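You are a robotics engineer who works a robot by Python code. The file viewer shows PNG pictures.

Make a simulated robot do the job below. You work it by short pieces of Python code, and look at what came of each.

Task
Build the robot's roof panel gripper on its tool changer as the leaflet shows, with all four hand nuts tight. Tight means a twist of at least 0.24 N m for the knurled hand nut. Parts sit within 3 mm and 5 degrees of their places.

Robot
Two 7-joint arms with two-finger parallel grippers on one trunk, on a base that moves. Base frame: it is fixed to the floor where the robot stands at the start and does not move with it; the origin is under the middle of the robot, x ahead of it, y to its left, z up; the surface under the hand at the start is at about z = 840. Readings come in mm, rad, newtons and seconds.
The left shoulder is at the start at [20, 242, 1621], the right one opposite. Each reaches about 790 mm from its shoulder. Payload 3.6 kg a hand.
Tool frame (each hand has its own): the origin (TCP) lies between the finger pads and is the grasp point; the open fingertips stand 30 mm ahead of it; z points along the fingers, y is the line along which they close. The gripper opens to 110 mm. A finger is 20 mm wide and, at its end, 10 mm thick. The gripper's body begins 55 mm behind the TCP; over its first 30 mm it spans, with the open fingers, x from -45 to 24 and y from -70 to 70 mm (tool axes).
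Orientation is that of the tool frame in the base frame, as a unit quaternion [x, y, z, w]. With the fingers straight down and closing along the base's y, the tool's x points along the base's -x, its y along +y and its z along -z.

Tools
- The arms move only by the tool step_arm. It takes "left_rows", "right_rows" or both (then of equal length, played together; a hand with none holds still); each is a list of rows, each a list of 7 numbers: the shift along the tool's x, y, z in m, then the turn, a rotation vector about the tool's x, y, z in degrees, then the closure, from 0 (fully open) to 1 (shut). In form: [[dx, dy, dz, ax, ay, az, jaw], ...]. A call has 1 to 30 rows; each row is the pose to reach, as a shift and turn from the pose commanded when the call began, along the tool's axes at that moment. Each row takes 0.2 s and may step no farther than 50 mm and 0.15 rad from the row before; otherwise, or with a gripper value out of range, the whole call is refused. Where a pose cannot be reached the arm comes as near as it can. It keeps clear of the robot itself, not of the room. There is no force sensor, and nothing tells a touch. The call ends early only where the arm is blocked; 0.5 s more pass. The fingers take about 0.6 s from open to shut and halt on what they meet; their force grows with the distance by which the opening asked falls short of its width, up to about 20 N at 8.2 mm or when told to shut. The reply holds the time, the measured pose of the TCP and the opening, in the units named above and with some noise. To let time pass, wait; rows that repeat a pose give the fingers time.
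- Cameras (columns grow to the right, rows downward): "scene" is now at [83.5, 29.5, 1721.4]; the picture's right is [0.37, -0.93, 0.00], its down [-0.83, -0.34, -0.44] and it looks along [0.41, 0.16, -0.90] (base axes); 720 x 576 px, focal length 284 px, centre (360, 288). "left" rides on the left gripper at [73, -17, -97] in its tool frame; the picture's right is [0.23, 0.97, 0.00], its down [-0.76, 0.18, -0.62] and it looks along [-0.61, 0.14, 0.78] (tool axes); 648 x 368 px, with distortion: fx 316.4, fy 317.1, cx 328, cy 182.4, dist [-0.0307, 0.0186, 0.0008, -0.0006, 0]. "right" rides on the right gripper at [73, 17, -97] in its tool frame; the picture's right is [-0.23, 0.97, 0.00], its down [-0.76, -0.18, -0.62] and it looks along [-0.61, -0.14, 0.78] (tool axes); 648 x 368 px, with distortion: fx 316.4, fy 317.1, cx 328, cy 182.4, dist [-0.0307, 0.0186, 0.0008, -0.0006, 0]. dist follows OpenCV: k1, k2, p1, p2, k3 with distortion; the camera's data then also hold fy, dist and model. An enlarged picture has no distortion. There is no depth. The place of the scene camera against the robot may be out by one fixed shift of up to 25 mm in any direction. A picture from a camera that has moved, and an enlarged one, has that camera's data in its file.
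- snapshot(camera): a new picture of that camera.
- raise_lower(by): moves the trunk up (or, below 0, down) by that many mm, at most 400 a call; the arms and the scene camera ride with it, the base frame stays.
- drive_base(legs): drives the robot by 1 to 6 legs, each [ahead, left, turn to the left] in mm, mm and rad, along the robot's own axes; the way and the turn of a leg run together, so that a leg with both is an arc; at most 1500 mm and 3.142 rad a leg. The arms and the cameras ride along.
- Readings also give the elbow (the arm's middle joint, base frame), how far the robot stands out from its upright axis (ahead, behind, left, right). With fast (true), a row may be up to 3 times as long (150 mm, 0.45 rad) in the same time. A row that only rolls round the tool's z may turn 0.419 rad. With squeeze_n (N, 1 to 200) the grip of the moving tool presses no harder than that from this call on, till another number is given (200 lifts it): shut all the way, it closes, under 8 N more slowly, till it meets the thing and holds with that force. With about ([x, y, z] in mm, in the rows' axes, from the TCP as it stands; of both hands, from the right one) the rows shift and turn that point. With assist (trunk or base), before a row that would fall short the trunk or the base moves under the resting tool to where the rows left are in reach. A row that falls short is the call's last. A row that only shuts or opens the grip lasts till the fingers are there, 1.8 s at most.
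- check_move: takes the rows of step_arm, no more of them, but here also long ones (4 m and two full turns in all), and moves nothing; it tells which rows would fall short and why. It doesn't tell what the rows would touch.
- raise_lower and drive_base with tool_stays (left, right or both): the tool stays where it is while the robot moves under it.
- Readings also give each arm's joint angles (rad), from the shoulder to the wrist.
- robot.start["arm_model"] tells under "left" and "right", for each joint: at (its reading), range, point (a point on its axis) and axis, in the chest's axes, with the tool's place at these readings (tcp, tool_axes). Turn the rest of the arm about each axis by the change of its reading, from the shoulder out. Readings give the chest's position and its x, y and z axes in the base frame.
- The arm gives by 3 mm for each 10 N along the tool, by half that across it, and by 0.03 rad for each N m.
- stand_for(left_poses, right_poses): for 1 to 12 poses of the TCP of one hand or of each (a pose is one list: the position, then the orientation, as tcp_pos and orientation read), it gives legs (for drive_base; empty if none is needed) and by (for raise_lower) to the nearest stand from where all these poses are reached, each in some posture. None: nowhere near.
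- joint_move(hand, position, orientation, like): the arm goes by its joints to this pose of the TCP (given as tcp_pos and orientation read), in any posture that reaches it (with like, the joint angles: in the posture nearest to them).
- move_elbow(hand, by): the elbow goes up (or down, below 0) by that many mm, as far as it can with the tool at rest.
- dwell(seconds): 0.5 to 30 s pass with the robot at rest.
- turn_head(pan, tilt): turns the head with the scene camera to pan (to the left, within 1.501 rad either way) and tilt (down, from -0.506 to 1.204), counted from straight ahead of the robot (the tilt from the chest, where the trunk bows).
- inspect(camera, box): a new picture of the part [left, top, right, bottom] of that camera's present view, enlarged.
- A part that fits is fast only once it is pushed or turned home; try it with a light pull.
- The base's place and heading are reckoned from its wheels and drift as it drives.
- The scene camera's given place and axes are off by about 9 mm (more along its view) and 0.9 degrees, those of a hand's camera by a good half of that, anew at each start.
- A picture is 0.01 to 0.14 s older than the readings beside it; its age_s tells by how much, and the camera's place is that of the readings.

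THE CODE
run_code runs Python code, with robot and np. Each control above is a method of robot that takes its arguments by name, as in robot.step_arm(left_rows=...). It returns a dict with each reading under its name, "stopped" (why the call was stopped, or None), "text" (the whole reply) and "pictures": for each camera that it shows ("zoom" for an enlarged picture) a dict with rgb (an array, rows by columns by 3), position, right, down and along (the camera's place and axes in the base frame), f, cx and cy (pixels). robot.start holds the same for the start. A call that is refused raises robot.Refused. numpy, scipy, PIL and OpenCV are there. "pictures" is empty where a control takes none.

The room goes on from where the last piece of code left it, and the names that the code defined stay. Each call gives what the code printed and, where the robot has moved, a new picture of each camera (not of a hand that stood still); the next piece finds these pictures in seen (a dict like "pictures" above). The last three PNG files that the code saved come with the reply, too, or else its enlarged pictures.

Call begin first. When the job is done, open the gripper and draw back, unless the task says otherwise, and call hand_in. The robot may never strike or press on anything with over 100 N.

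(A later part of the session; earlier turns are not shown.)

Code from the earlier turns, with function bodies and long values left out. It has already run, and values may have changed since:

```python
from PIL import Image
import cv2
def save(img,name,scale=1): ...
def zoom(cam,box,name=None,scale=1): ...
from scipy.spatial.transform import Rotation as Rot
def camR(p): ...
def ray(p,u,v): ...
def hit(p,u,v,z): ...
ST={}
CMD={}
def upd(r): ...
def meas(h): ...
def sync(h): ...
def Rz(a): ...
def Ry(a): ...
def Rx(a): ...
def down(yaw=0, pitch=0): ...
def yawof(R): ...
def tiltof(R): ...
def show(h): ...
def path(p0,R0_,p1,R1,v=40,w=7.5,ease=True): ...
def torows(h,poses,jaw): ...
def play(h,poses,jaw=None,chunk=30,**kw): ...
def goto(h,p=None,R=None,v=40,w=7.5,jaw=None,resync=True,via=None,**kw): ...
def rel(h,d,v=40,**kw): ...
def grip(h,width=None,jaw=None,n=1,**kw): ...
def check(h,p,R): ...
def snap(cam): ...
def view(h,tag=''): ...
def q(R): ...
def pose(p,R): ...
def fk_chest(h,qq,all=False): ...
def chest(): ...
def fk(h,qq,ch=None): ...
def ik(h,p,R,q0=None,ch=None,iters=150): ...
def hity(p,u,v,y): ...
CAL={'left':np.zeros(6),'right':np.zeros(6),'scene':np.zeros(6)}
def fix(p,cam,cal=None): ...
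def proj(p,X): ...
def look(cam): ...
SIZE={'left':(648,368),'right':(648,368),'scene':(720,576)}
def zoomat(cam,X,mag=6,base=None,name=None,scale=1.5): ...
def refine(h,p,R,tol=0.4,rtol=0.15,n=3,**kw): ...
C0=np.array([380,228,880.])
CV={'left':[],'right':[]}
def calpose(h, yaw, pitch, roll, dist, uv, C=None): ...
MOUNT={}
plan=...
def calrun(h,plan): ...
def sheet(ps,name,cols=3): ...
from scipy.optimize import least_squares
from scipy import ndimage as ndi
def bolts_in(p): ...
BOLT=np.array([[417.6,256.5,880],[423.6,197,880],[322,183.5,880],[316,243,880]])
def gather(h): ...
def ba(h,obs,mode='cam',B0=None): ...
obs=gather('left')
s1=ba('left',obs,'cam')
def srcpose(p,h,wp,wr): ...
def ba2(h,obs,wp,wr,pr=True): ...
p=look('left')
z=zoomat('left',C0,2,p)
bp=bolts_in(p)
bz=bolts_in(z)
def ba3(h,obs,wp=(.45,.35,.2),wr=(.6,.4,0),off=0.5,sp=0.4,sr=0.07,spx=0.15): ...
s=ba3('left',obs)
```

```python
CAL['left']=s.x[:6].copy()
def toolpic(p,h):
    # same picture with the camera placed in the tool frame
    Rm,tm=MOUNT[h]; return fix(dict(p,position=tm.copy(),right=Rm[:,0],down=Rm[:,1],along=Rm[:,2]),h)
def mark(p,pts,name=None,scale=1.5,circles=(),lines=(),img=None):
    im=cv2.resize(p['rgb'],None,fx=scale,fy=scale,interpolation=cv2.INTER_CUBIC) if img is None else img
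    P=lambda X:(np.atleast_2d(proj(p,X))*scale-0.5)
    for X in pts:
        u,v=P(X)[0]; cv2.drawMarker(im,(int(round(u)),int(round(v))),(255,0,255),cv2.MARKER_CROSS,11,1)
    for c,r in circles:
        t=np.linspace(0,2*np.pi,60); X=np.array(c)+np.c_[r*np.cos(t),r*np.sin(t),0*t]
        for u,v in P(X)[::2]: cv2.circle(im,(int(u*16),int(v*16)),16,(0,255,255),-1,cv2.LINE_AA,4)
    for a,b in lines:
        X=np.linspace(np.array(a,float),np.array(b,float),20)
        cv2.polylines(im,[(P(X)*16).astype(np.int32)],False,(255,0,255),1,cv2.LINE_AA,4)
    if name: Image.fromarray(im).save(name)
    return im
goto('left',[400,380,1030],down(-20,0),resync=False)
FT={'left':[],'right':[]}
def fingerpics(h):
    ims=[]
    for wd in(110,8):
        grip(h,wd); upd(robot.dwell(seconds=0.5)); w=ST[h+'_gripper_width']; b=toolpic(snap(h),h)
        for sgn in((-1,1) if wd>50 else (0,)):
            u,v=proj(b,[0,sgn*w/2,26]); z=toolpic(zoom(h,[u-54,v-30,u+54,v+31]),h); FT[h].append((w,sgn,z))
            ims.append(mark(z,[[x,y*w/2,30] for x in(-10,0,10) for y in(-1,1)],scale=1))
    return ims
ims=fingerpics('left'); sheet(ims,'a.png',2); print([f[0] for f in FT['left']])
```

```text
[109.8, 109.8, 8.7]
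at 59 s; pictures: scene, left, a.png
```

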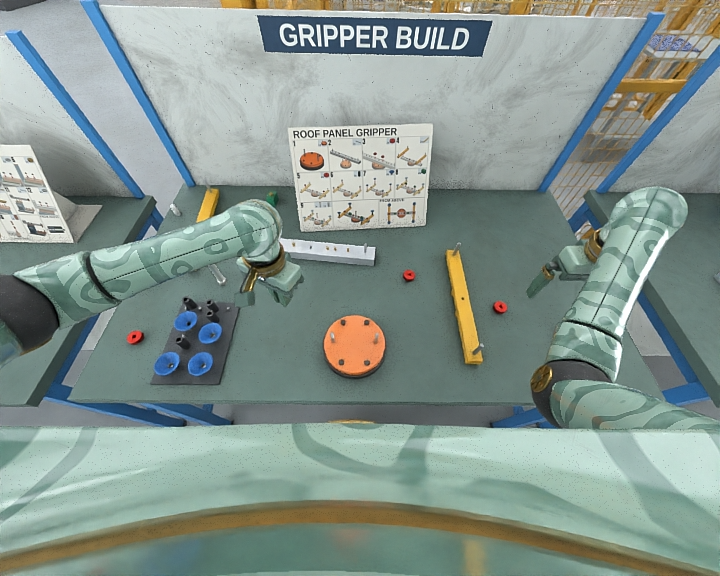

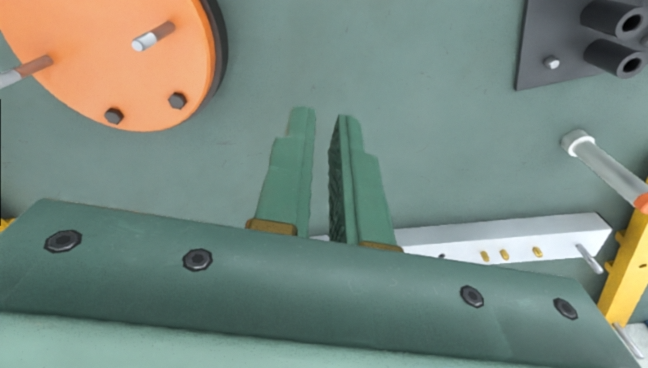

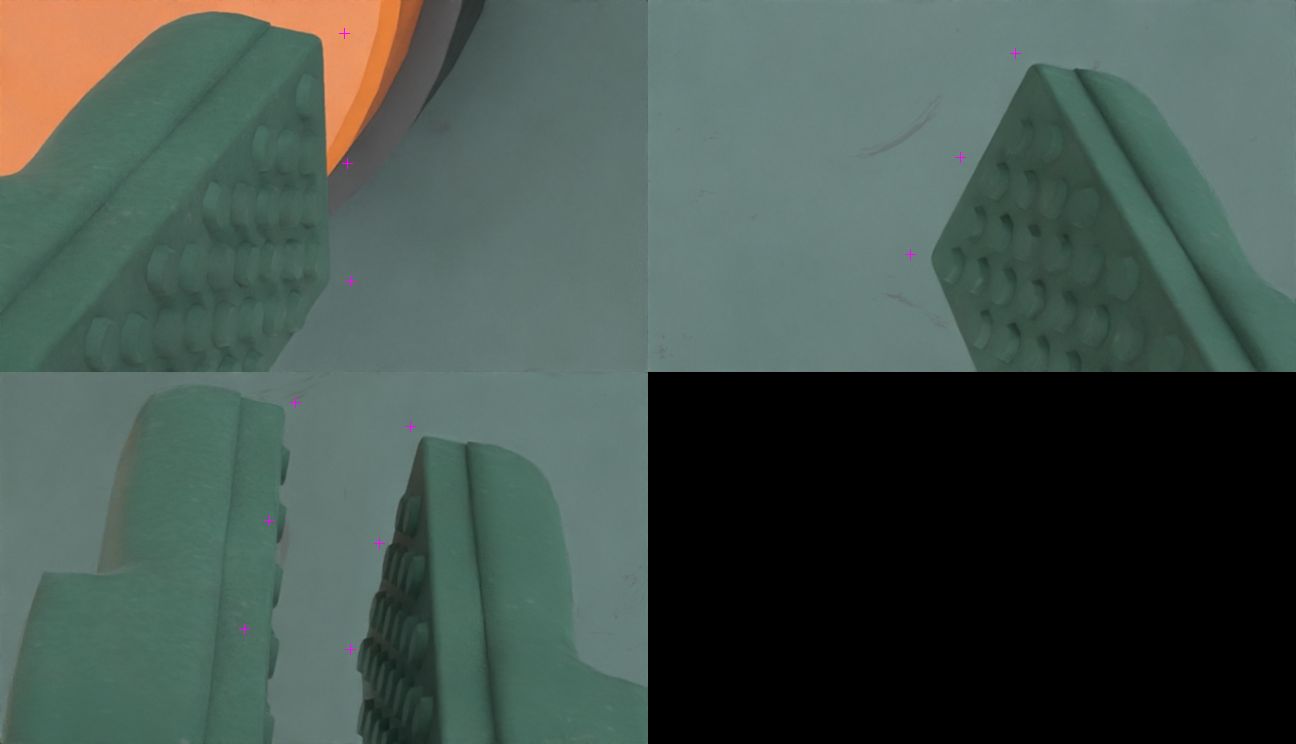

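```python
for k,uv in[(0,(321,36)),(0,(329,281)),(1,(387,63)),(1,(282,258)),(2,(284,34)),(2,(424,64))]:
    print(FT['left'][k][0],hit(FT['left'][k][2],*uv,30))
grip('left',110)
goto('left',[330,560,1060],down(7,0),resync=False); show('left')
C0=np.array([372.2,221.4,882.7])
BOLT=np.array([[52.2,30.1,0],[52.2,-30.1,0],[-52.2,-30.1,0],[-52.2,30.1,0]])@Rz(6.39).T+C0
planR=[(30,0,0,270,(340,115)),(30,15,0,270,(335,120)),(30,0,0,330,(240,80)),(70,0,0,250,(340,120)),(110,0,0,260,(340,115)),(110,-15,-10,260,(340,120)),(150,0,0,260,(340,115)),(110,20,0,260,(340,120)),(-10,0,0,250,(340,125)),(-45,0,0,270,(340,115)),(-10,10,20,280,(340,130)),(30,0,0,240,(340,125))]
upd(robot.dwell(seconds=0.5)); sync('right')
for a in planR:
    P,R=calpose('right',*a); qq,e1,e2=ik('right',P,R); print(a,P,np.round(qq,2),round(e1,1),round(e2,1))
goto('right',[430,50,1040],down(30,0),resync=False); show('right')
calrun('right',planR[:6])
```

```text
109.8 [  9.47 -56.49  30.  ]
109.8 [-10.31 -56.49  30.  ]
109.8 [ 9.57 56.81 30.  ]
109.8 [-9.98 56.64 30.  ]
8.7 [ 9.53 -5.13 30.  ]
8.7 [ 9.51  5.48 30.  ]
left pos [ 327.4  559.8 1059. ] yaw 7.22 zax [-0.002, 0.002, -1.0] w 109.9 q [0.723, 1.15, -1.121, 1.953, 1.621, -1.635, 1.271] t 61.3 stop None
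(30, 0, 0, 270, (340, 115)) [ 331.83  198.44 1027.22] [ 0.02 -0.38 -0.42  1.79  0.62 -2.5   0.89] 0.0 0.0
(30, 15, 0, 270, (335, 120)) [ 296.53  183.7  1007.92] [-0.22 -0.19 -0.54  2.02  0.36 -2.    0.66] 0.0 0.0
(30, 0, 0, 330, (240, 80)) [ 312.29  291.12 1084.49] [ 0.2  -0.38 -0.67  1.65  1.08 -2.84  1.57] 25.8 2.9
(70, 0, 0, 250, (340, 120)) [ 358.44  182.9  1007.62] [ 0.15 -0.18 -0.5   1.7   0.86 -2.47  0.34] 0.0 0.0
(110, 0, 0, 260, (340, 115)) [ 386.89  182.03 1018.28] [ 0.31 -0.08 -0.59  1.64  1.08 -2.48 -0.21] 0.0 0.0
(110, -15, -10, 260, (340, 120)) [ 353.33  204.09 1021.67] [ 0.29 -0.06 -0.9   1.71  0.84 -2.51 -0.  ] 0.0 0.0
(150, 0, 0, 260, (340, 115)) [ 408.76  200.69 1018.28] [ 0.46 -0.03 -0.72  1.51  1.16 -2.36 -0.87] 0.0 0.0
(110, 20, 0, 260, (340, 120)) [402.05 138.13 992.89] [ 0.21 -0.07 -0.22  1.62  1.16 -2.29 -0.66] 0.0 0.0
(-10, 0, 0, 250, (340, 125)) [ 328.79  229.56 1005.85] [ 0.05 -0.38 -0.48  1.65  0.54 -2.35  1.59] 0.0 0.0
(-45, 0, 0, 270, (340, 115)) [ 339.57  254.45 1027.22] [ 0.16 -0.38 -0.54  1.59  0.69 -2.46  2.38] 0.0 0.0
(-10, 10, 20, 280, (340, 130)) [ 280.07  189.69 1009.62] [-0.4  -0.34 -0.38  2.1   0.34 -1.79  0.97] 0.0 0.0
(30, 0, 0, 240, (340, 125)) [338.11 201.49 997.04] [ 0.05 -0.33 -0.43  1.69  0.57 -2.34  0.84] 0.0 0.0
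right pos [ 432.4   49.9 1042.1] yaw 30.13 zax [0.004, 0.001, -1.0] w 109.9 q [0.253, -0.133, -0.086, 1.775, 1.04, -2.712, 0.813] t 63.8 stop None
(30, 0, 0, 270, (340, 115)) True err [ 0.47 -0.44  0.28] [ 0.03 -0.11  0.13] cam in tool [ 74.7   17.74 -97.75] [-0.07 -0.07 -0.05] [0.209, -0.077, -0.688, 1.792, 1.157, -2.63, 1.398]
(30, 15, 0, 270, (335, 120)) True err [ 0.47  0.3  -0.32] [-0.03  0.24 -0.07] cam in tool [ 73.57  18.02 -98.28] [-0.03  0.02  0.02] [0.124, 0.197, -0.915, 2.019, 0.796, -2.101, 1.267]
(30, 0, 0, 330, (240, 80)) True err [ 0.31  0.08 -0.89] [-0.25  0.05  0.02] cam in tool [ 73.42  17.21 -97.44] [ 0.02 -0.07 -0.05] [0.874, -0.021, -1.351, 1.642, 1.674, -2.26, 1.902]
(70, 0, 0, 250, (340, 120)) True err [ 0.06  0.2  -0.82] [0.   0.   0.05] cam in tool [ 73.61  16.69 -98.2 ] [-0.03 -0.   -0.07] [0.71, 0.29, -1.262, 1.7, 1.424, -2.028, 0.806]
(110, 0, 0, 260, (340, 115)) True err [ 1.21  0.37 -0.78] [-0.12  0.23 -0.05] cam in tool [ 72.68  16.68 -97.18] [-0.01  0.01  0.14] [0.796, 0.286, -1.274, 1.627, 1.48, -1.991, 0.058]
(110, -15, -10, 260, (340, 120)) True err [ 0.47  0.51 -0.37] [-0.06  0.19  0.12] cam in tool [ 72.28  18.39 -97.09] [-0.1  -0.13 -0.05] [0.801, 0.157, -1.468, 1.7, 1.37, -2.279, 0.44]
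at 77 s; pictures: scene, right, left
```

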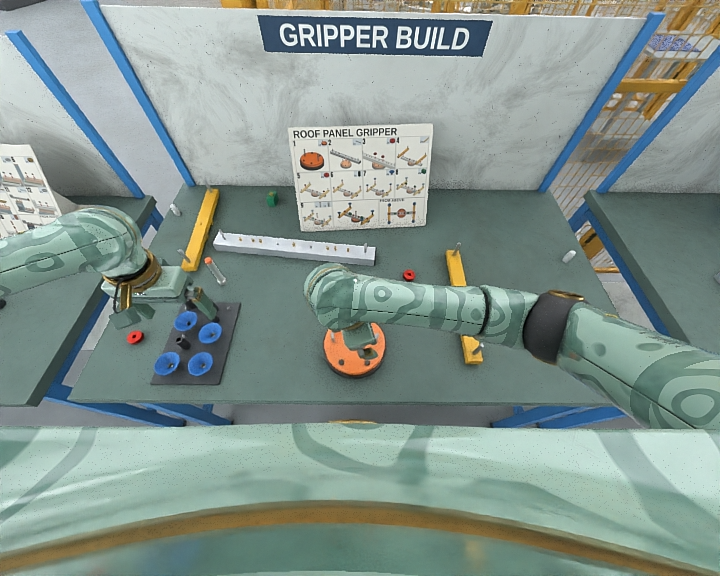

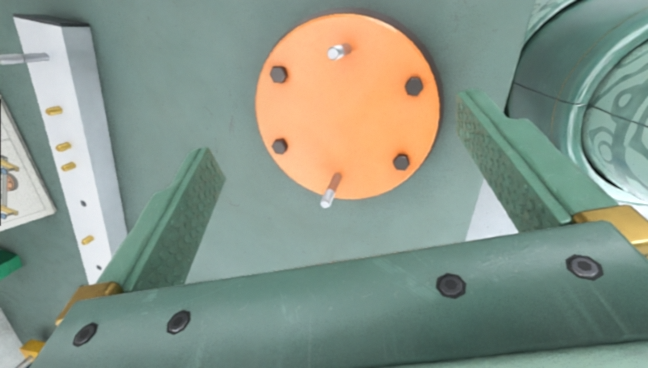

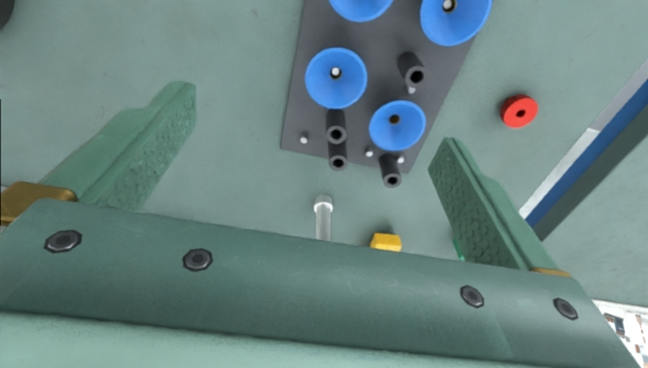

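```python
calrun('right',planR[6:])
for p,a in zip(CV['right'],planR): p['cmd']=calpose('right',*a)
obsR=gather('right'); print(len(obsR))
sR=ba3('right',obsR); CAL['right']=sR.x[:6].copy()
```

```text
(150, 0, 0, 260, (340, 115)) True err [ 0.94 -0.49  0.02] [0.14 0.08 0.09] cam in tool [ 70.71  17.31 -96.5 ] [-0.06  0.11  0.06] [0.871, 0.229, -1.321, 1.499, 1.491, -1.906, -0.709]
(110, 20, 0, 260, (340, 120)) True err [-0.35 -0.53  1.41] [0.   0.09 0.12] cam in tool [ 72.15  16.69 -95.58] [-0.06 -0.09  0.03] [0.661, 0.504, -1.107, 1.616, 1.525, -1.557, -0.456]
(-10, 0, 0, 250, (340, 125)) True err [ 0.21  0.84 -0.25] [-0.23  0.02  0.02] cam in tool [ 74.78  16.8  -97.69] [-0.01  0.09 -0.09] [0.525, 0.091, -1.107, 1.649, 1.306, -2.243, 2.25]
(-45, 0, 0, 270, (340, 115)) True err [-0.47 -0.35 -1.42] [-0.06  0.15  0.08] cam in tool [ 74.82  16.75 -97.56] [-0.15 -0.18 -0.15] [0.515, -0.023, -1.012, 1.587, 1.314, -2.37, 2.873]
(-10, 10, 20, 280, (340, 130)) True err [-1.67 -0.09 -1.02] [-0.09  0.09 -0.06] cam in tool [ 73.45  16.3  -96.74] [-0.12 -0.06 -0.01] [0.368, 0.447, -1.239, 2.1, 0.824, -1.71, 2.114]
(30, 0, 0, 240, (340, 125)) True err [ 0.39 -0.59 -0.84] [ 0.   0.  -0.2] cam in tool [ 73.75  16.3  -97.6 ] [-0.    0.09 -0.1 ] [0.703, 0.25, -1.323, 1.688, 1.384, -1.995, 1.552]
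31
px rms 0.06607870294567375 pose rms [0.55 0.58 0.31 0.3  0.27 0.35]
rot [-0.23  0.01  0.4 ] t [-1.05 -0.93  2.91] sd [0.1  0.18 0.2 ] [0.69 0.77 1.44] plate [371.55 221.59 882.96   6.32  51.74  29.84] [0.17 0.18 0.98 0.26 0.24 0.14]
at 92 s; pictures: scene, right
```

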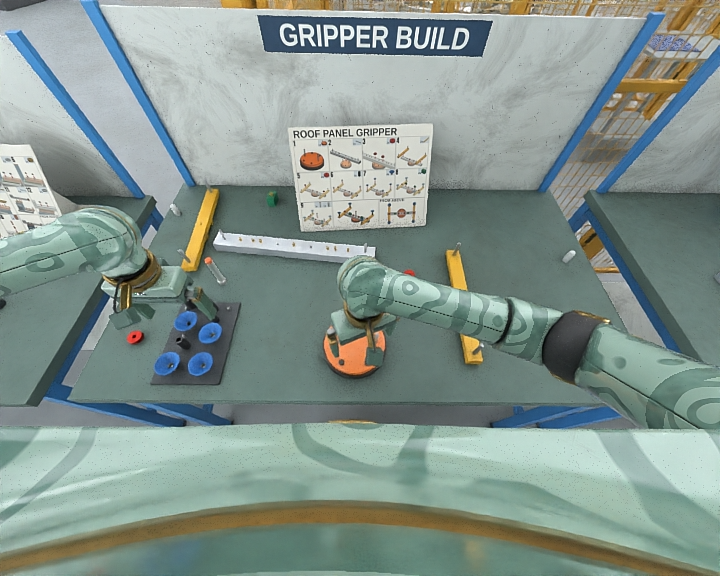

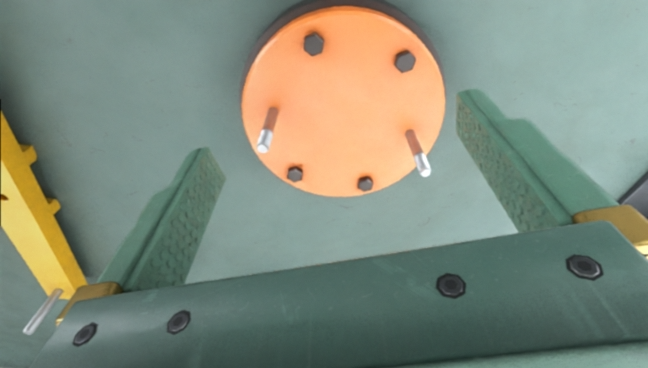

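```python
goto('right',[420,40,1030],down(30,0),resync=False)
ims=fingerpics('right'); sheet(ims,'a.png',2); print([f[0] for f in FT['right']])
grip('right',110)
```

```text
[109.9, 109.9, 8.0]
at 98 s; pictures: scene, right, a.png
```

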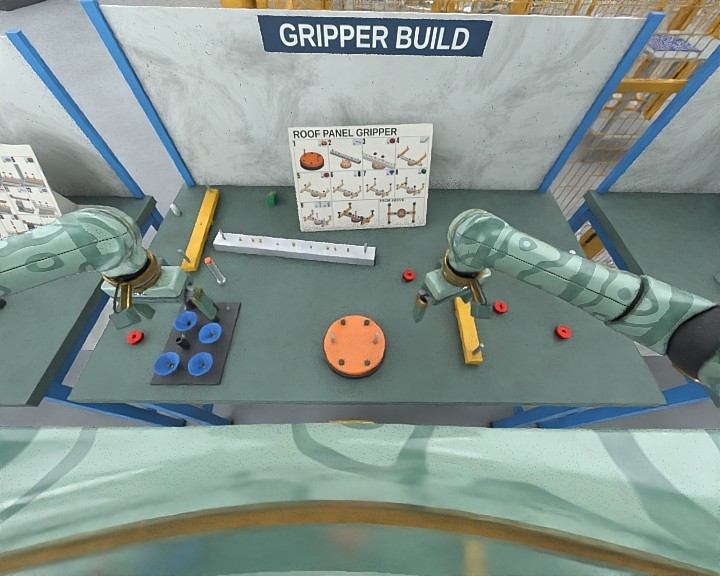

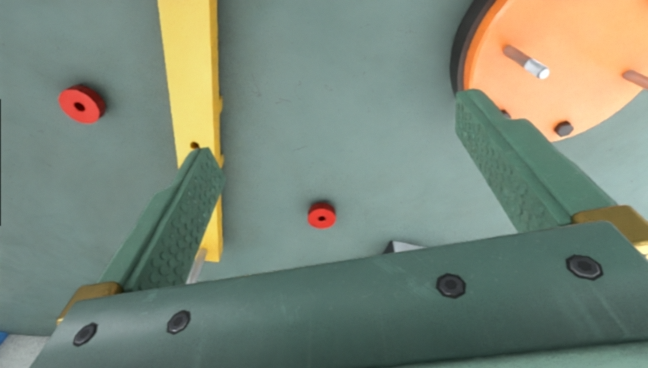

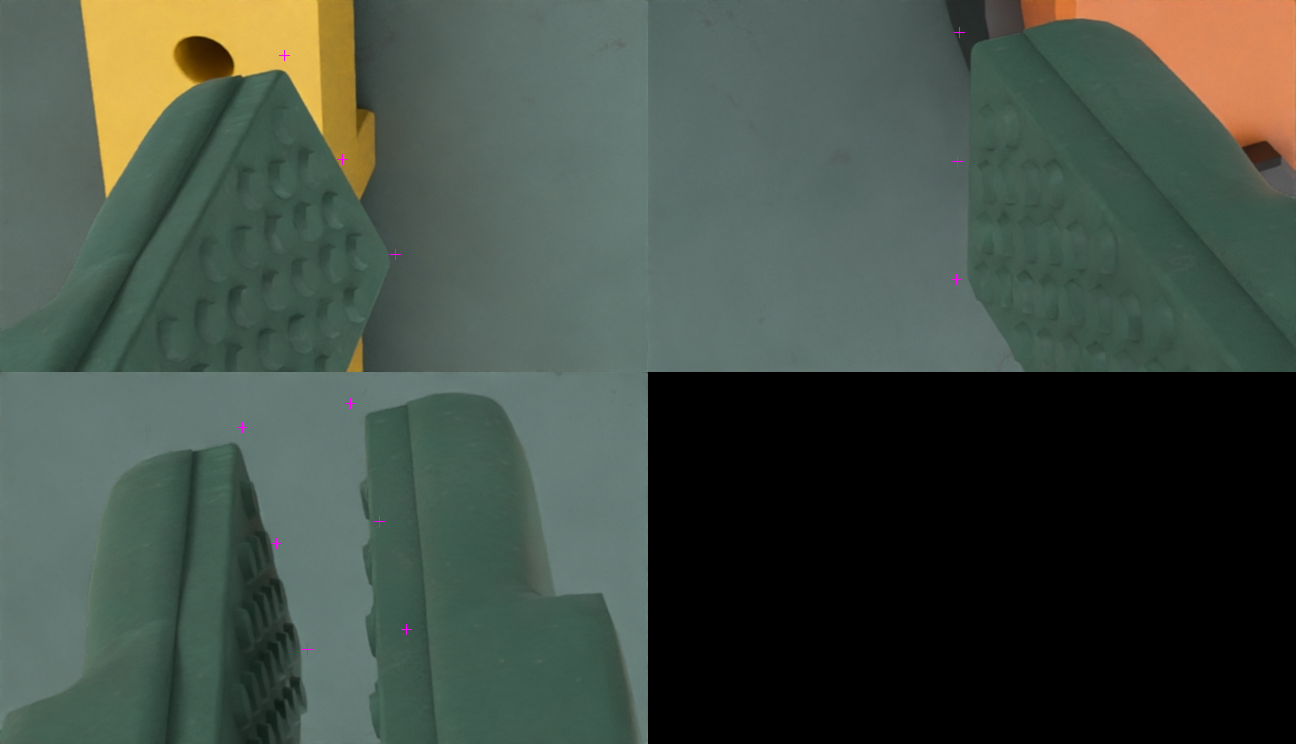

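```python
FO={'left':[(0,1,-1,(321,36)),(0,-1,-1,(329,281)),(1,1,1,(387,63)),(1,-1,1,(282,258)),(2,1,-1,(284,34)),(2,1,1,(424,64))],
    'right':[(0,1,-1,(283,69)),(0,-1,-1,(391,260)),(1,1,1,(324,44)),(1,-1,1,(320,284)),(2,1,-1,(237,70)),(2,1,1,(366,42))]}
OB={'left':obs,'right':obsR}
def joint(sp=0.3,sr=0.05,spx=0.1):
    base={h:[srcpose(p,h,(.45,.35,.2),(.6,.4,0)) for p in CV[h]] for h in OB}
    def f(x):
        cx,cy,cz,a,l,w=x[12:18]; B=np.array([[l,w,0],[l,-w,0],[-l,-w,0],[-l,w,0]])@Rz(a).T+[cx,cy,cz]
        fa,fb,fc=x[18:21]; out=[[(np.hypot(l,w)-60)/0.15,(fc-29.7)/0.5]]
        for k,h in enumerate(OB):
            c=x[6*k:6*k+6]; d=x[21+72*k:21+72*(k+1)].reshape(12,6); ps=[]
            for (pm,Rm),di,p in zip(base[h],d,CV[h]):
                Rm=Rot.from_rotvec(np.radians(di[3:]*sr)).as_matrix()@Rm; pm=pm+di[:3]*sp; Rc=Rm@MOUNT[h][0]
                ps.append(fix(dict(p,position=pm+Rm@MOUNT[h][1],right=Rc[:,0],down=Rc[:,1],along=Rc[:,2]),h,c))
            out+=[(proj(ps[i],B[j])-uv-.5)/spx for i,j,uv in OB[h]]+[d.ravel()]
            for i,sx,sy,uv in FO[h]:
                w_,_,z=FT[h][i]; zz=fix(dict(z['raw']),h,c)
                out.append((proj(zz,[sx*fa,sy*(w_/2+fb),fc])-uv)/2.0)
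        return np.concatenate(out)
    s=least_squares(f,np.r_[CAL['left'],CAL['right'],372,221.5,883,6.5,52,30,9.7,1,29.7,np.zeros(144)],x_scale=np.r_[[.003]*3,[1]*3,[.003]*3,[1]*(3+9+144)])
    sd=np.sqrt(np.diag(np.linalg.inv(s.jac.T@s.jac)))
    for k in(0,1): print(np.degrees(s.x[6*k:6*k+3]),s.x[6*k+3:6*k+6],'sd',np.degrees(sd[6*k:6*k+3]),sd[6*k+3:6*k+6])
    print(s.x[12:21],sd[12:21],s.x[21:].reshape(-1,6).std(0),s.fun[-12:],np.mean(s.fun**2))
    return s
sj=joint()
CAL['left']=sj.x[:6].copy(); CAL['right']=sj.x[6:12].copy()
for h in FO:
    for i,sx,sy,uv in FO[h]:
        w_,_,z=FT[h][i]; print(h,w_,hit(fix(dict(z['raw']),h),*uv,sj.x[20]))
```

```text
[0.17 0.02 0.25] [2.64 3.79 1.66] sd [0.05 0.05 0.04] [0.15 0.27 0.34]
[-0.32  0.02  0.4 ] [-1.34 -1.17  1.62] sd [0.05 0.05 0.05] [0.17 0.28 0.35]
[371.94 221.44 882.7    6.33  52.05  29.98   9.73   0.89  29.23] [0.08 0.08 0.33 0.05 0.05 0.03 0.05 0.07 0.35] [1.07 0.93 0.88 0.42 0.51 0.64] [-0.25 -0.28 -0.25  0.13  0.29 -0.22  0.15 -0.85 -0.51  0.09  0.29 -0.19] 0.5183894735408866
left 109.8 [  9.76 -55.88  29.23]
left 109.8 [ -9.74 -55.89  29.23]
left 109.8 [ 9.74 55.91 29.23]
left 109.8 [-9.53 55.71 29.23]
left 8.7 [ 9.77 -5.2  29.23]
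left 8.7 [ 9.73  5.27 29.23]
right 109.9 [  9.68 -55.83  29.23]
right 109.9 [ -9.72 -55.79  29.23]
right 109.9 [ 9.71 55.8  29.23]
right 109.9 [-9.88 55.82 29.23]
right 8.0 [ 9.73 -4.81 29.23]
right 8.0 [ 9.71  4.84 29.23]
at 98 s; pictures: none, as the robot has not moved
```

```python
def campose_tool(p,h):
    Rm_,tm=MOUNT[h]; U,_,Vt=np.linalg.svd(camR(p)); R=U@Vt@Rm_.T
    return np.array(p['position'])-R@tm,R
def withtool(p,h,T):
    pm,Rm=T; Rc=Rm@MOUNT[h][0]
    d=fix(dict(p,position=pm+Rm@MOUNT[h][1],right=Rc[:,0],down=Rc[:,1],along=Rc[:,2]),h); d['T']=(pm.copy(),Rm.copy()); return d
def fuse(p,h):
    a=meas(h); b=campose_tool(p,h)
    return .55*a[0]+.45*b[0],Rot.from_matrix([a[1],b[1]]).mean(weights=[.55,.45]).as_matrix()
def look(h):
    p=snap(h)
    return fix(p,h) if h=='scene' else withtool(p,h,fuse(p,h))
def nomcam(h):
    # camera model without taking a picture
    if h=='scene': return look(h)
    s=robot.start['pictures'][h]; return withtool({k:v for k,v in s.items() if k!='rgb'},h,meas(h))
def zoomat(cam,X,mag=6,base=None,name=None,scale=1.5):
    base=base or nomcam(cam); u,v=proj(base,X); W,H=SIZE[cam]; w,h=W/mag,H/mag
    l=np.clip(u-w/2,0,W-w); t=np.clip(v-h/2,0,H-h)
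    z=zoom(cam,[round(l),round(t),round(l+w),round(t+h)])
    z=fix(z,cam) if cam=='scene' else withtool(z,cam,fuse(z,cam))
    if name: save(z['rgb'],name,scale)
    return z
def intool(p): return withtool({k:v for k,v in p.items() if k not in('raw','T')},p['cam'],(np.zeros(3),np.eye(3)))
def rect(p,c,half,n=300,ax=None):
    # picture laid onto the plane through c; up = +x, left = +y (or the given axes)
    e1,e2=(np.array([1.,0,0]),np.array([0,1.,0])) if ax is None else ax
    g=(np.arange(n)+.5-n/2)*(2*half/n); A,B=np.meshgrid(-g,-g,indexing='ij')
    X=np.array(c,float)+A[...,None]*e1+B[...,None]*e2
    uv=proj(p,X.reshape(-1,3)).reshape(n,n,2)-.5
    return cv2.remap(p['rgb'],uv[...,0].astype(np.float32),uv[...,1].astype(np.float32),cv2.INTER_CUBIC,borderValue=0)
def rectshow(p,c,half,n=400,circles=(),step=None,ax=None):
    im=rect(p,c,half,n,ax).copy(); s=n/(2*half); step=step or (5 if half>12 else 2)
    for k in np.arange(-(half//step),half//step+1):
        t=int(round(n/2-k*step*s)); L=14 if k==0 else 7
        cv2.line(im,(t,0),(t,L),(255,255,0),1); cv2.line(im,(0,t),(L,t),(255,255,0),1); cv2.line(im,(t,n-L),(t,n),(255,255,0),1); cv2.line(im,(n-L,t),(n,t),(255,255,0),1)
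    cv2.drawMarker(im,(n//2,n//2),(255,0,255),cv2.MARKER_CROSS,9,1)
    for cc,r in circles:
        for t in np.linspace(0,2*np.pi,24,endpoint=False):
            cv2.circle(im,(int(16*(n/2-.5-(cc[1]+r*np.sin(t)-c[1])*s)),int(16*(n/2-.5-(cc[0]+r*np.cos(t)-c[0])*s))),14,(0,255,255),-1,cv2.LINE_AA,4)
    return im
def fitcircle(p,c,r,search=4,dr=0.6,res=None,arc=None,sign=0):
    # best circle of about radius r in the level plane through c
    c=np.array(c,float); half=r+dr+search+1.5; res=res or max(0.06,half/150); n=int(2*half/res)//2*2; res=2*half/n
    im=cv2.GaussianBlur(rect(p,c,half,n).astype(np.float32),(0,0),max(1.0,0.12/res))
    gx=-cv2.Sobel(im,cv2.CV_32F,0,1); gy=-cv2.Sobel(im,cv2.CV_32F,1,0)
    t=np.radians(np.arange(0,360,5.)) if arc is None else np.radians(np.linspace(arc[0],arc[1],50))
    def score(dx,dy,rr):
        x=dx[:,None]+rr[:,None]*np.cos(t); y=dy[:,None]+rr[:,None]*np.sin(t)
        mu=(n/2-.5-y/res).astype(np.float32); mv=(n/2-.5-x/res).astype(np.float32)
        a=cv2.remap(gx,mu,mv,cv2.INTER_LINEAR); b=cv2.remap(gy,mu,mv,cv2.INTER_LINEAR)
        rad=a*np.cos(t)[None,:,None]+b*np.sin(t)[None,:,None]; tan=-a*np.sin(t)[None,:,None]+b*np.cos(t)[None,:,None]
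        m=np.linalg.norm(rad,axis=2) if sign==0 else np.maximum(sign*rad.sum(2),0)/1.7
        return np.sqrt(np.maximum(m-np.linalg.norm(tan,axis=2),0)).mean(1)
    st=max(2*res,search/20); best=np.array([0,0,r]); rngs=(search,search,dr)
    for it in range(3):
        G=np.meshgrid(*[best[k]+np.arange(-np.floor(rngs[k]/st),np.floor(rngs[k]/st)+1)*st for k in range(3)],indexing='ij'); G=[g.ravel() for g in G]
        sc=np.concatenate([score(G[0][i:i+20000],G[1][i:i+20000],G[2][i:i+20000]) for i in range(0,len(G[0]),20000)])
        k=sc.argmax(); best=np.array([g[k] for g in G]); rngs=(1.5*st,1.5*st,1.5*st if dr>0 else 0); st/=3
    return c+[best[0],best[1],0],best[2],float(sc[k])
def tri(rays):
    A=np.zeros((3,3)); b=np.zeros(3)
    for o,d in rays: M=np.eye(3)-np.outer(d,d); A+=M; b+=M@o
    X=np.linalg.solve(A,b); return X,np.array([np.linalg.norm(np.cross(X-o,d)) for o,d in rays])
def rayto(p,X): d=np.array(X)-p['position']; return np.array(p['position']),d/np.linalg.norm(d)
PC=np.array([371.94,221.44,0]); PY=6.33
def W(u,v,z): return PC+Rz(PY)@np.array([u,v,z],float)
def Wi(X): return Rz(-PY)@(np.array(X)-PC)
CP=[]
for k,h in enumerate(OB):
    d=sj.x[21+72*k:21+72*(k+1)].reshape(12,6)
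    for p,di in zip(CV[h],d):
        pm,Rm=srcpose(p,h,(.45,.35,.2),(.6,.4,0)); CP.append(withtool(p,h,(pm+di[:3]*.3,Rot.from_rotvec(np.radians(di[3:]*.05)).as_matrix()@Rm)))
print(tri([ray(CP[5],290,69),ray(CP[8],284.5,122),ray(CP[0],374,101),ray(CP[4],347,87)]))
print(tri([ray(CP[5],307,202),ray(CP[8],306,205),ray(CP[0],223,136),ray(CP[4],255,202)]))
sheet([rectshow(CP[i],W(0,v,926),10,250) for v in(50,-50) for i in(0,4,5,6,9)],'a.png',5)
```

```text
(array([366.5 , 272.99, 927.98]), array([0.24, 0.88, 0.89, 0.05]))
(array([377.89, 169.86, 928.64]), array([0.33, 0.19, 0.01, 0.27]))
at 98 s; pictures: a.png
```

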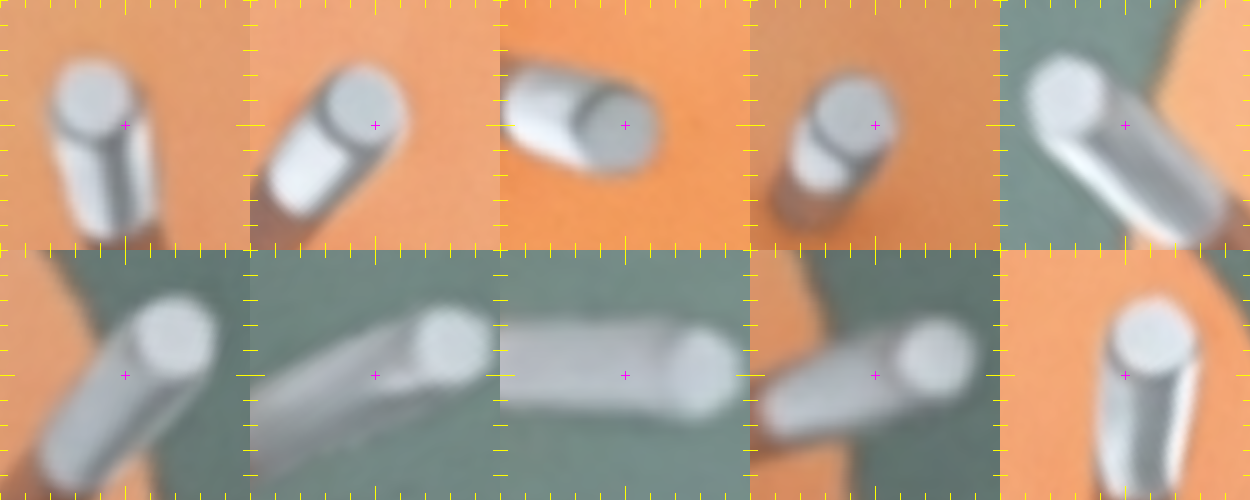

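```python
def visible(p,X,m=12):
    u,v=proj(p,X); Wd,H=p['rgb'].shape[1],p['rgb'].shape[0]
    return m<u<Wd-m and m<v<H-m
def multifit(ps,c,r,search=2,dr=0.5,pr=False,**kw):
    c=np.array(c,float)
    for it in range(2):
        rs=[];rad=[]
        for p in ps:
            if not visible(p,c): continue
            cc,rr,sc=fitcircle(p,c,r,search,dr,**kw); rs.append(rayto(p,cc)); rad.append(rr)
        X,e=tri(rs)
        for k in range(3):
            keep=np.array([np.linalg.norm(np.cross(X-o,d)) for o,d in rs])<max(0.5,2*np.median(e))
            X,e=tri([x for x,kk in zip(rs,keep) if kk])
        c=X
    if pr: print('fit',X,'r',np.median(rad),'n',keep.sum(),len(rs),'res',e.mean())
    return X
STUD=[multifit(CP,[366.3,273.2,928.8],3.1,pr=True),multifit(CP,[377.8,169.8,928.8],3.1,pr=True)]
print([Wi(s) for s in STUD],np.linalg.norm(STUD[0]-STUD[1]))
S=look('scene'); save(S['rgb'],'a.png',2)
```

```text
fit [366.34 273.12 930.81] r 2.899435028248588 n 21 24 res 0.15649098160104374
fit [377.81 169.78 930.7 ] r 2.926177024482109 n 20 24 res 0.14706486092369048
[array([  0.13,  51.98, 930.81]), array([  0.14, -52.  , 930.7 ])] 103.97730800935764
at 98 s; pictures: a.png
```

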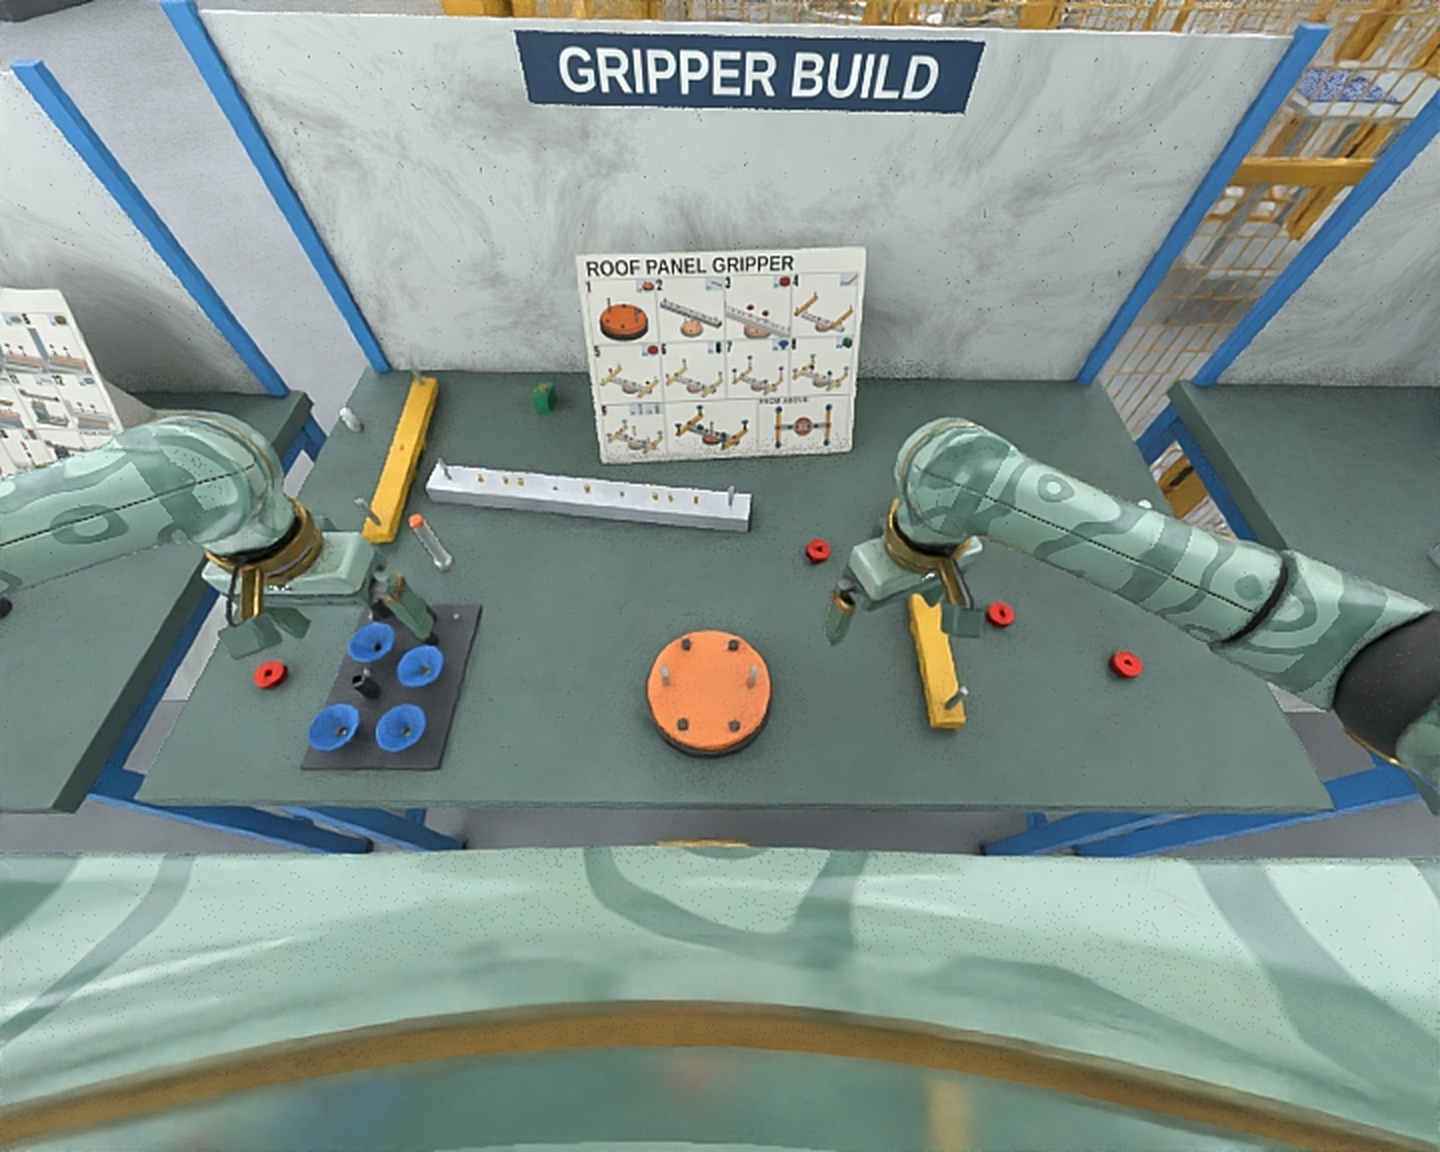

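```python
hR=tri([ray(CP[17],83,203),ray(CP[3],377,237)]); print(hR)
hL=tri([ray(CP[17],99,268),ray(CP[2],596,240)]); print(hL)
print(hit(CP[17],83,203,872),hit(CP[17],99,268,872),hit(CP[3],377,237,872),hit(CP[2],596,240,872))
def standch(x,y,hd,z): return np.array([x,y,z],float),Rz(np.degrees(hd))
def bestik(h,P,R,ch,seeds=None):
    out=[]
    for q0 in seeds or ([.6,.3,-1.1,1.6,1.4,-2.0,0],[.6,.3,-1.1,1.6,1.4,-2.0,1.8],[1.0,.6,-1.1,.8,1.4,-1.8,-1],[.3,.4,0,1.4,1.0,-1.9,0]):
        qq,e1,e2=ik(h,P,R,q0,ch); out.append((e1+5*e2,qq))
        if out[-1][0]<0.5: break
    return min(out,key=lambda t:t[0])
for st in[(60,185,-.2,1300),(70,200,-.3,1300),(70,200,-.3,1340),(70,220,-.4,1340)]:
    print(st)
    for P,yw in[([668,440,876],-90),([668,440,1000],-90),([372,221,1000],-84),([372,221,915],-84)]:
        e,qq=bestik('left',P,down(yw),standch(*st)); print('  ',P,round(e,1),qq)
print(robot.stand_for(left_poses=[pose(P,down(yw)) for P,yw in[([668,440,876],-90),([668,440,1000],-90),([372,221,1000],-84),([372,221,915],-84)]])['text'])
```

```text
(array([663.14, 393.61, 871.47]), array([0.5, 0.5]))
(array([662.74, 498.33, 871.64]), array([0.5, 0.5]))
[663.26 393.41 872.  ] [663.09 498.42 872.  ] [661.79 393.57 872.  ] [661.46 497.42 872.  ]
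(60, 185, -0.2, 1300)
   [668, 440, 876] 0.0 [ 0.94  0.43 -0.78  0.61  1.35 -1.62 -0.86]
   [668, 440, 1000] 0.0 [ 1.    0.6  -0.74  1.02  1.63 -2.09 -0.48]
   [372, 221, 1000] 0.0 [ 0.84  0.52 -1.2   2.17  1.93 -2.39  1.08]
   [372, 221, 915] 0.0 [ 0.57  0.48 -1.13  2.02  1.54 -2.25  0.78]
(70, 200, -0.3, 1300)
   [668, 440, 876] 0.0 [ 0.77  0.64 -0.74  0.96  1.44 -1.71 -0.65]
   [668, 440, 1000] 0.0 [ 0.88  0.78 -0.71  1.26  1.74 -2.11 -0.32]
   [372, 221, 1000] 0.0 [ 0.83  0.56 -1.21  2.24  1.92 -2.39  1.21]
   [372, 221, 915] 0.0 [ 0.53  0.52 -1.13  2.09  1.53 -2.25  0.89]
(70, 200, -0.3, 1340)
   [668, 440, 876] 0.0 [ 0.77  0.56 -0.76  0.78  1.36 -1.56 -0.78]
   [668, 440, 1000] 0.0 [ 0.83  0.74 -0.72  1.19  1.63 -1.98 -0.42]
   [372, 221, 1000] 0.0 [ 0.68  0.55 -1.17  2.18  1.74 -2.35  1.08]
   [372, 221, 915] 0.0 [ 0.45  0.5  -1.11  1.99  1.35 -2.12  0.73]
(70, 220, -0.4, 1340)
   [668, 440, 876] 0.0 [ 0.65  0.7  -0.73  0.97  1.41 -1.57 -0.65]
   [668, 440, 1000] 0.0 [ 0.72  0.88 -0.68  1.33  1.69 -1.95 -0.33]
   [372, 221, 1000] 0.0 [ 0.66  0.58 -1.16  2.21  1.74 -2.34  1.17]
   [372, 221, 915] 0.0 [ 0.42  0.53 -1.09  2.01  1.35 -2.12  0.82]
legs: [[75.0, 75.0, 0.0], [0.0, 0.0, -0.524]]
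by: -200.0
at 98 s; pictures: scene
```

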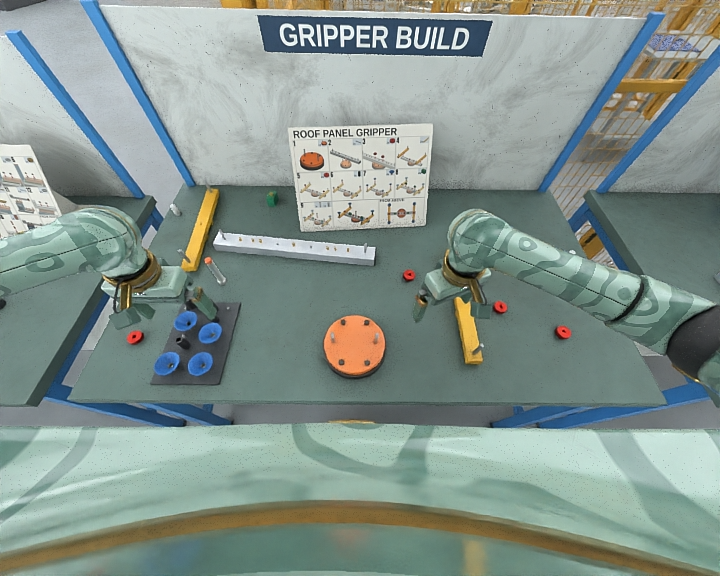

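```python
def settle(t=0.5): return upd(robot.dwell(seconds=t))
def drive_to(x,y,hd,turn_first=False,**kw):
    x0,y0,h0=ST['robot x, y, heading']; ca=np.array(ST['chest axes'])[0]; h0=np.arctan2(ca[1],ca[0])
    d=np.array([x-x0,y-y0,0.])
    if turn_first: l=Rz(-np.degrees(hd))@d; legs=[[0,0,hd-h0],[l[0],l[1],0]]
    else: l=Rz(-np.degrees(h0))@d; legs=[[l[0],l[1],0],[0,0,hd-h0]]
    legs=[[float(a) for a in L] for L in legs if np.hypot(L[0],L[1])>3 or abs(L[2])>0.01]
    r=upd(robot.drive_base(legs=legs,**kw)); print('drive',r['stopped'],ST['robot x, y, heading'],ST['chest position'])
    if r['stopped']: print(r['text'])
    settle(); sync('left'); sync('right')
def trunk(z,stay='both'):
    kw={'tool_stays':stay} if stay else {}
    r=upd(robot.raise_lower(by=float(z-ST['chest position'][2]),**kw)); print('trunk',r['stopped'],ST['chest position'])
    settle(); sync('left'); sync('right')
goto('right',[440,-60,1010],down(30,0),resync=False)
goto('left',[360,560,1050],down(-30,0),resync=False)
drive_to(60,200,-0.3)
trunk(1335)
upd(robot.turn_head(pan=0.45,tilt=0.95))
show('left');show('right')
```

```text
drive None [60.5, 204.3, -0.3] [64.7, 202.0, 1427.0]
trunk None [76.0, 197.8, 1335.0]
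left pos [ 524.1  413.9 1048.7] yaw -53.34 zax [-0.001, 0.003, -1.0] w 109.9 q [0.932, 1.169, -1.068, 2.011, 1.887, -1.885, 0.745] t 107.3 stop None
right pos [ 354.2 -188.  1010.4] yaw 6.31 zax [-0.002, -0.0, -1.0] w 109.6 q [0.845, 0.979, -1.044, 1.948, 1.772, -1.93, 1.073] t 107.3 stop None
at 107 s; pictures: scene, right, left
```

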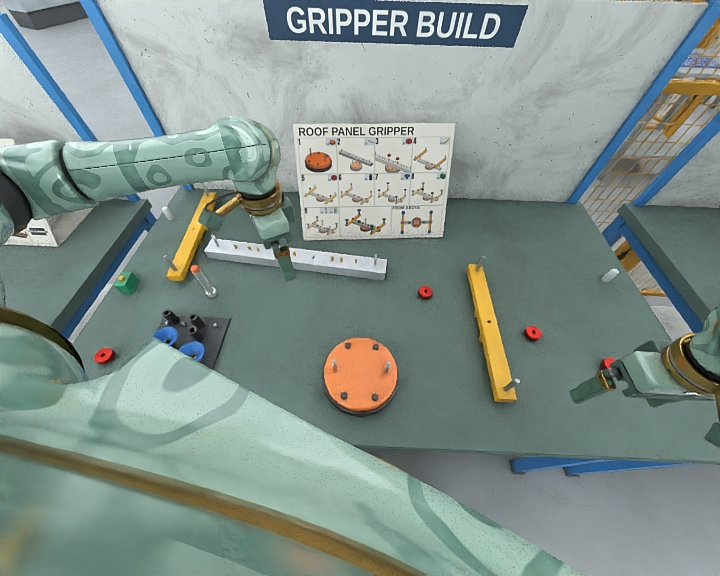

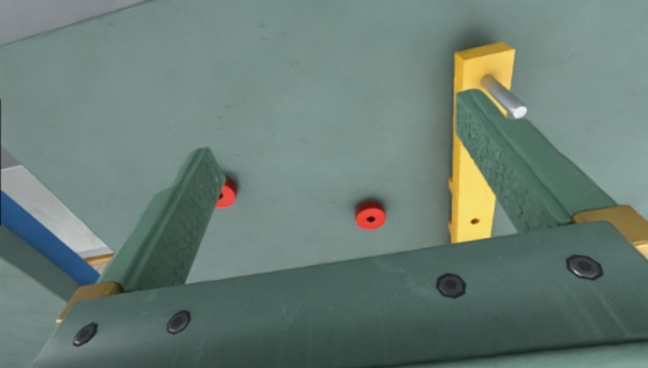

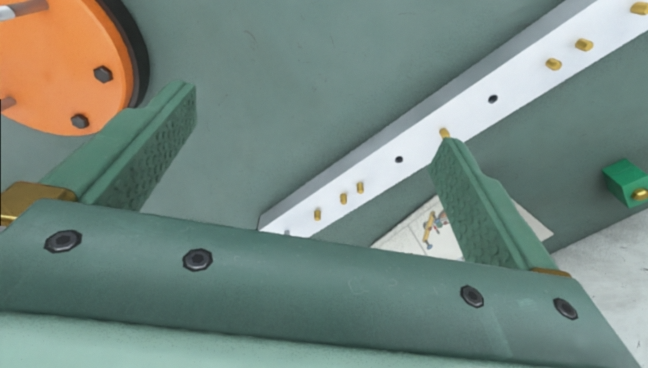

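```python
BL=np.array([[52.05,29.98,0],[52.05,-29.98,0],[-52.05,-29.98,0],[-52.05,29.98,0]])
def locplate(ps,setit=True,zfix=None):
    global PC,PY
    ob=[]
    for p in ps:
        pr=proj(p,np.array([W(*b[:2],882.7) for b in BL]))
        for c,a in bolts_in(p):
            d=np.linalg.norm(pr-c,axis=1); j=d.argmin()
            if d[j]<30*p['f']/316: ob.append((p,j,c+.5))
    def f(x): return np.concatenate([(proj(p,Rz(x[3])@BL[j]+x[:3])-c)*316/p['f'] for p,j,c in ob]+[[(x[2]-882.7)*0.3]])
    s=least_squares(f,[PC[0],PC[1],882.7,PY]); print('plate',s.x,'n',len(ob),'rms',s.fun.std())
    if setit: PC=np.array([s.x[0],s.x[1],0]); PY=s.x[3]
    return s.x
goto('left',[375,250,1030],down(-84,0),resync=False); settle(); show('left')
pa=look('left'); locplate([pa])
goto('left',[372,240,1000],down(-84,0),resync=False); settle(); show('left')
pb=look('left'); locplate([pb]); locplate([pa,pb])
print(pb['T'][0]-CMD['left'][0],pa['T'][0]-[375,250,1030])
```

```text
left pos [ 373.3  248.2 1031.3] yaw -83.84 zax [0.001, 0.001, -1.0] w 109.9 q [1.014, 0.702, -1.381, 2.314, 1.82, -2.128, 1.098] t 109.6 stop None
plate [369.85 222.81 882.72   6.47] n 4 rms 0.057220048677836526
left pos [ 371.4  238.6 1000.6] yaw -83.84 zax [0.001, 0.001, -1.0] w 109.9 q [0.916, 0.66, -1.374, 2.255, 1.712, -2.117, 1.056] t 110.7 stop None
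plate [371.23 222.76 882.26   6.45] n 4 rms 0.06495242573635963
plate [370.62 222.78 882.47   6.46] n 8 rms 0.6308447537970325
[-0.17 -1.02  0.62] [-1.33 -1.64  0.94]
at 111 s; pictures: scene, left
```

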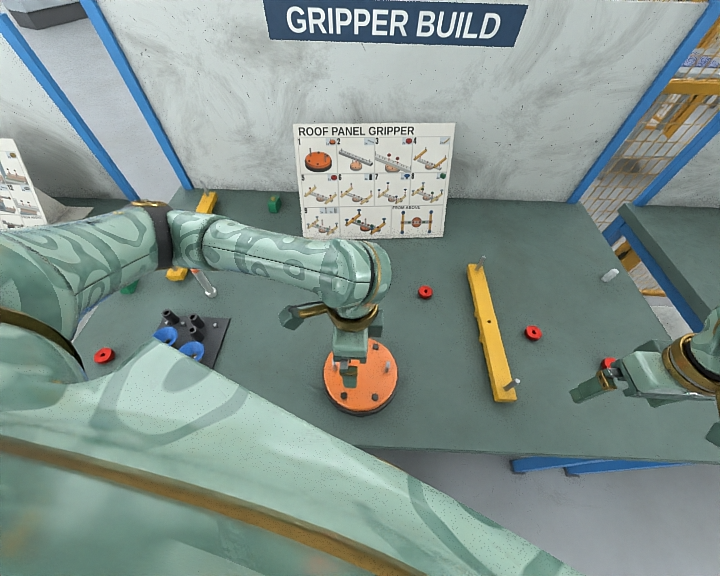

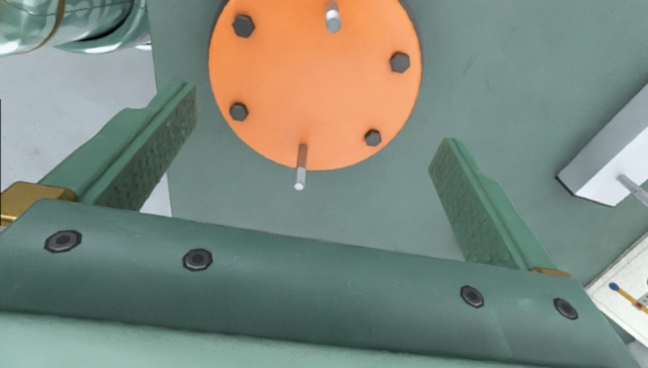

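```python
def recmd(h,p,g=1.0):
    # tell the tracker where the tool really stands
    T=p['T']; c=CMD[h]; CMD[h]=(c[0]+g*(T[0]-c[0]),Rot.from_matrix([c[1],T[1]]).mean(weights=[1-g+1e-9,g]).as_matrix())
CMD['left']=(CMD['left'][0]+[-.7,-1.3,.8],CMD['left'][1])
goto('left',[600,470,1010],down(-90,0),resync=False,via=[([420,300,1020],down(-86))]); show('left')
grip('left',80)
goto('left',[660,470,985],down(-90,0),resync=False); settle(); show('left')
b1=look('left'); print(b1['T'][0]-CMD['left'][0])
z1=zoomat('left',[662,446,871],2.2,name='a.png')
```

```text
left pos [ 601.8  470.5 1008.7] yaw -89.68 zax [0.001, -0.004, -1.0] w 109.9 q [0.852, 1.089, -0.962, 1.604, 1.799, -1.792, -0.29] t 114.1 stop None
left pos [661.7 471.9 983.3] yaw -90.08 zax [0.004, -0.004, -1.0] w 79.8 q [0.929, 0.894, -0.949, 1.232, 1.724, -1.784, -0.499] t 116.3 stop None
[ 0.84  0.83 -1.18]
at 116 s; pictures: scene, left, a.png
```

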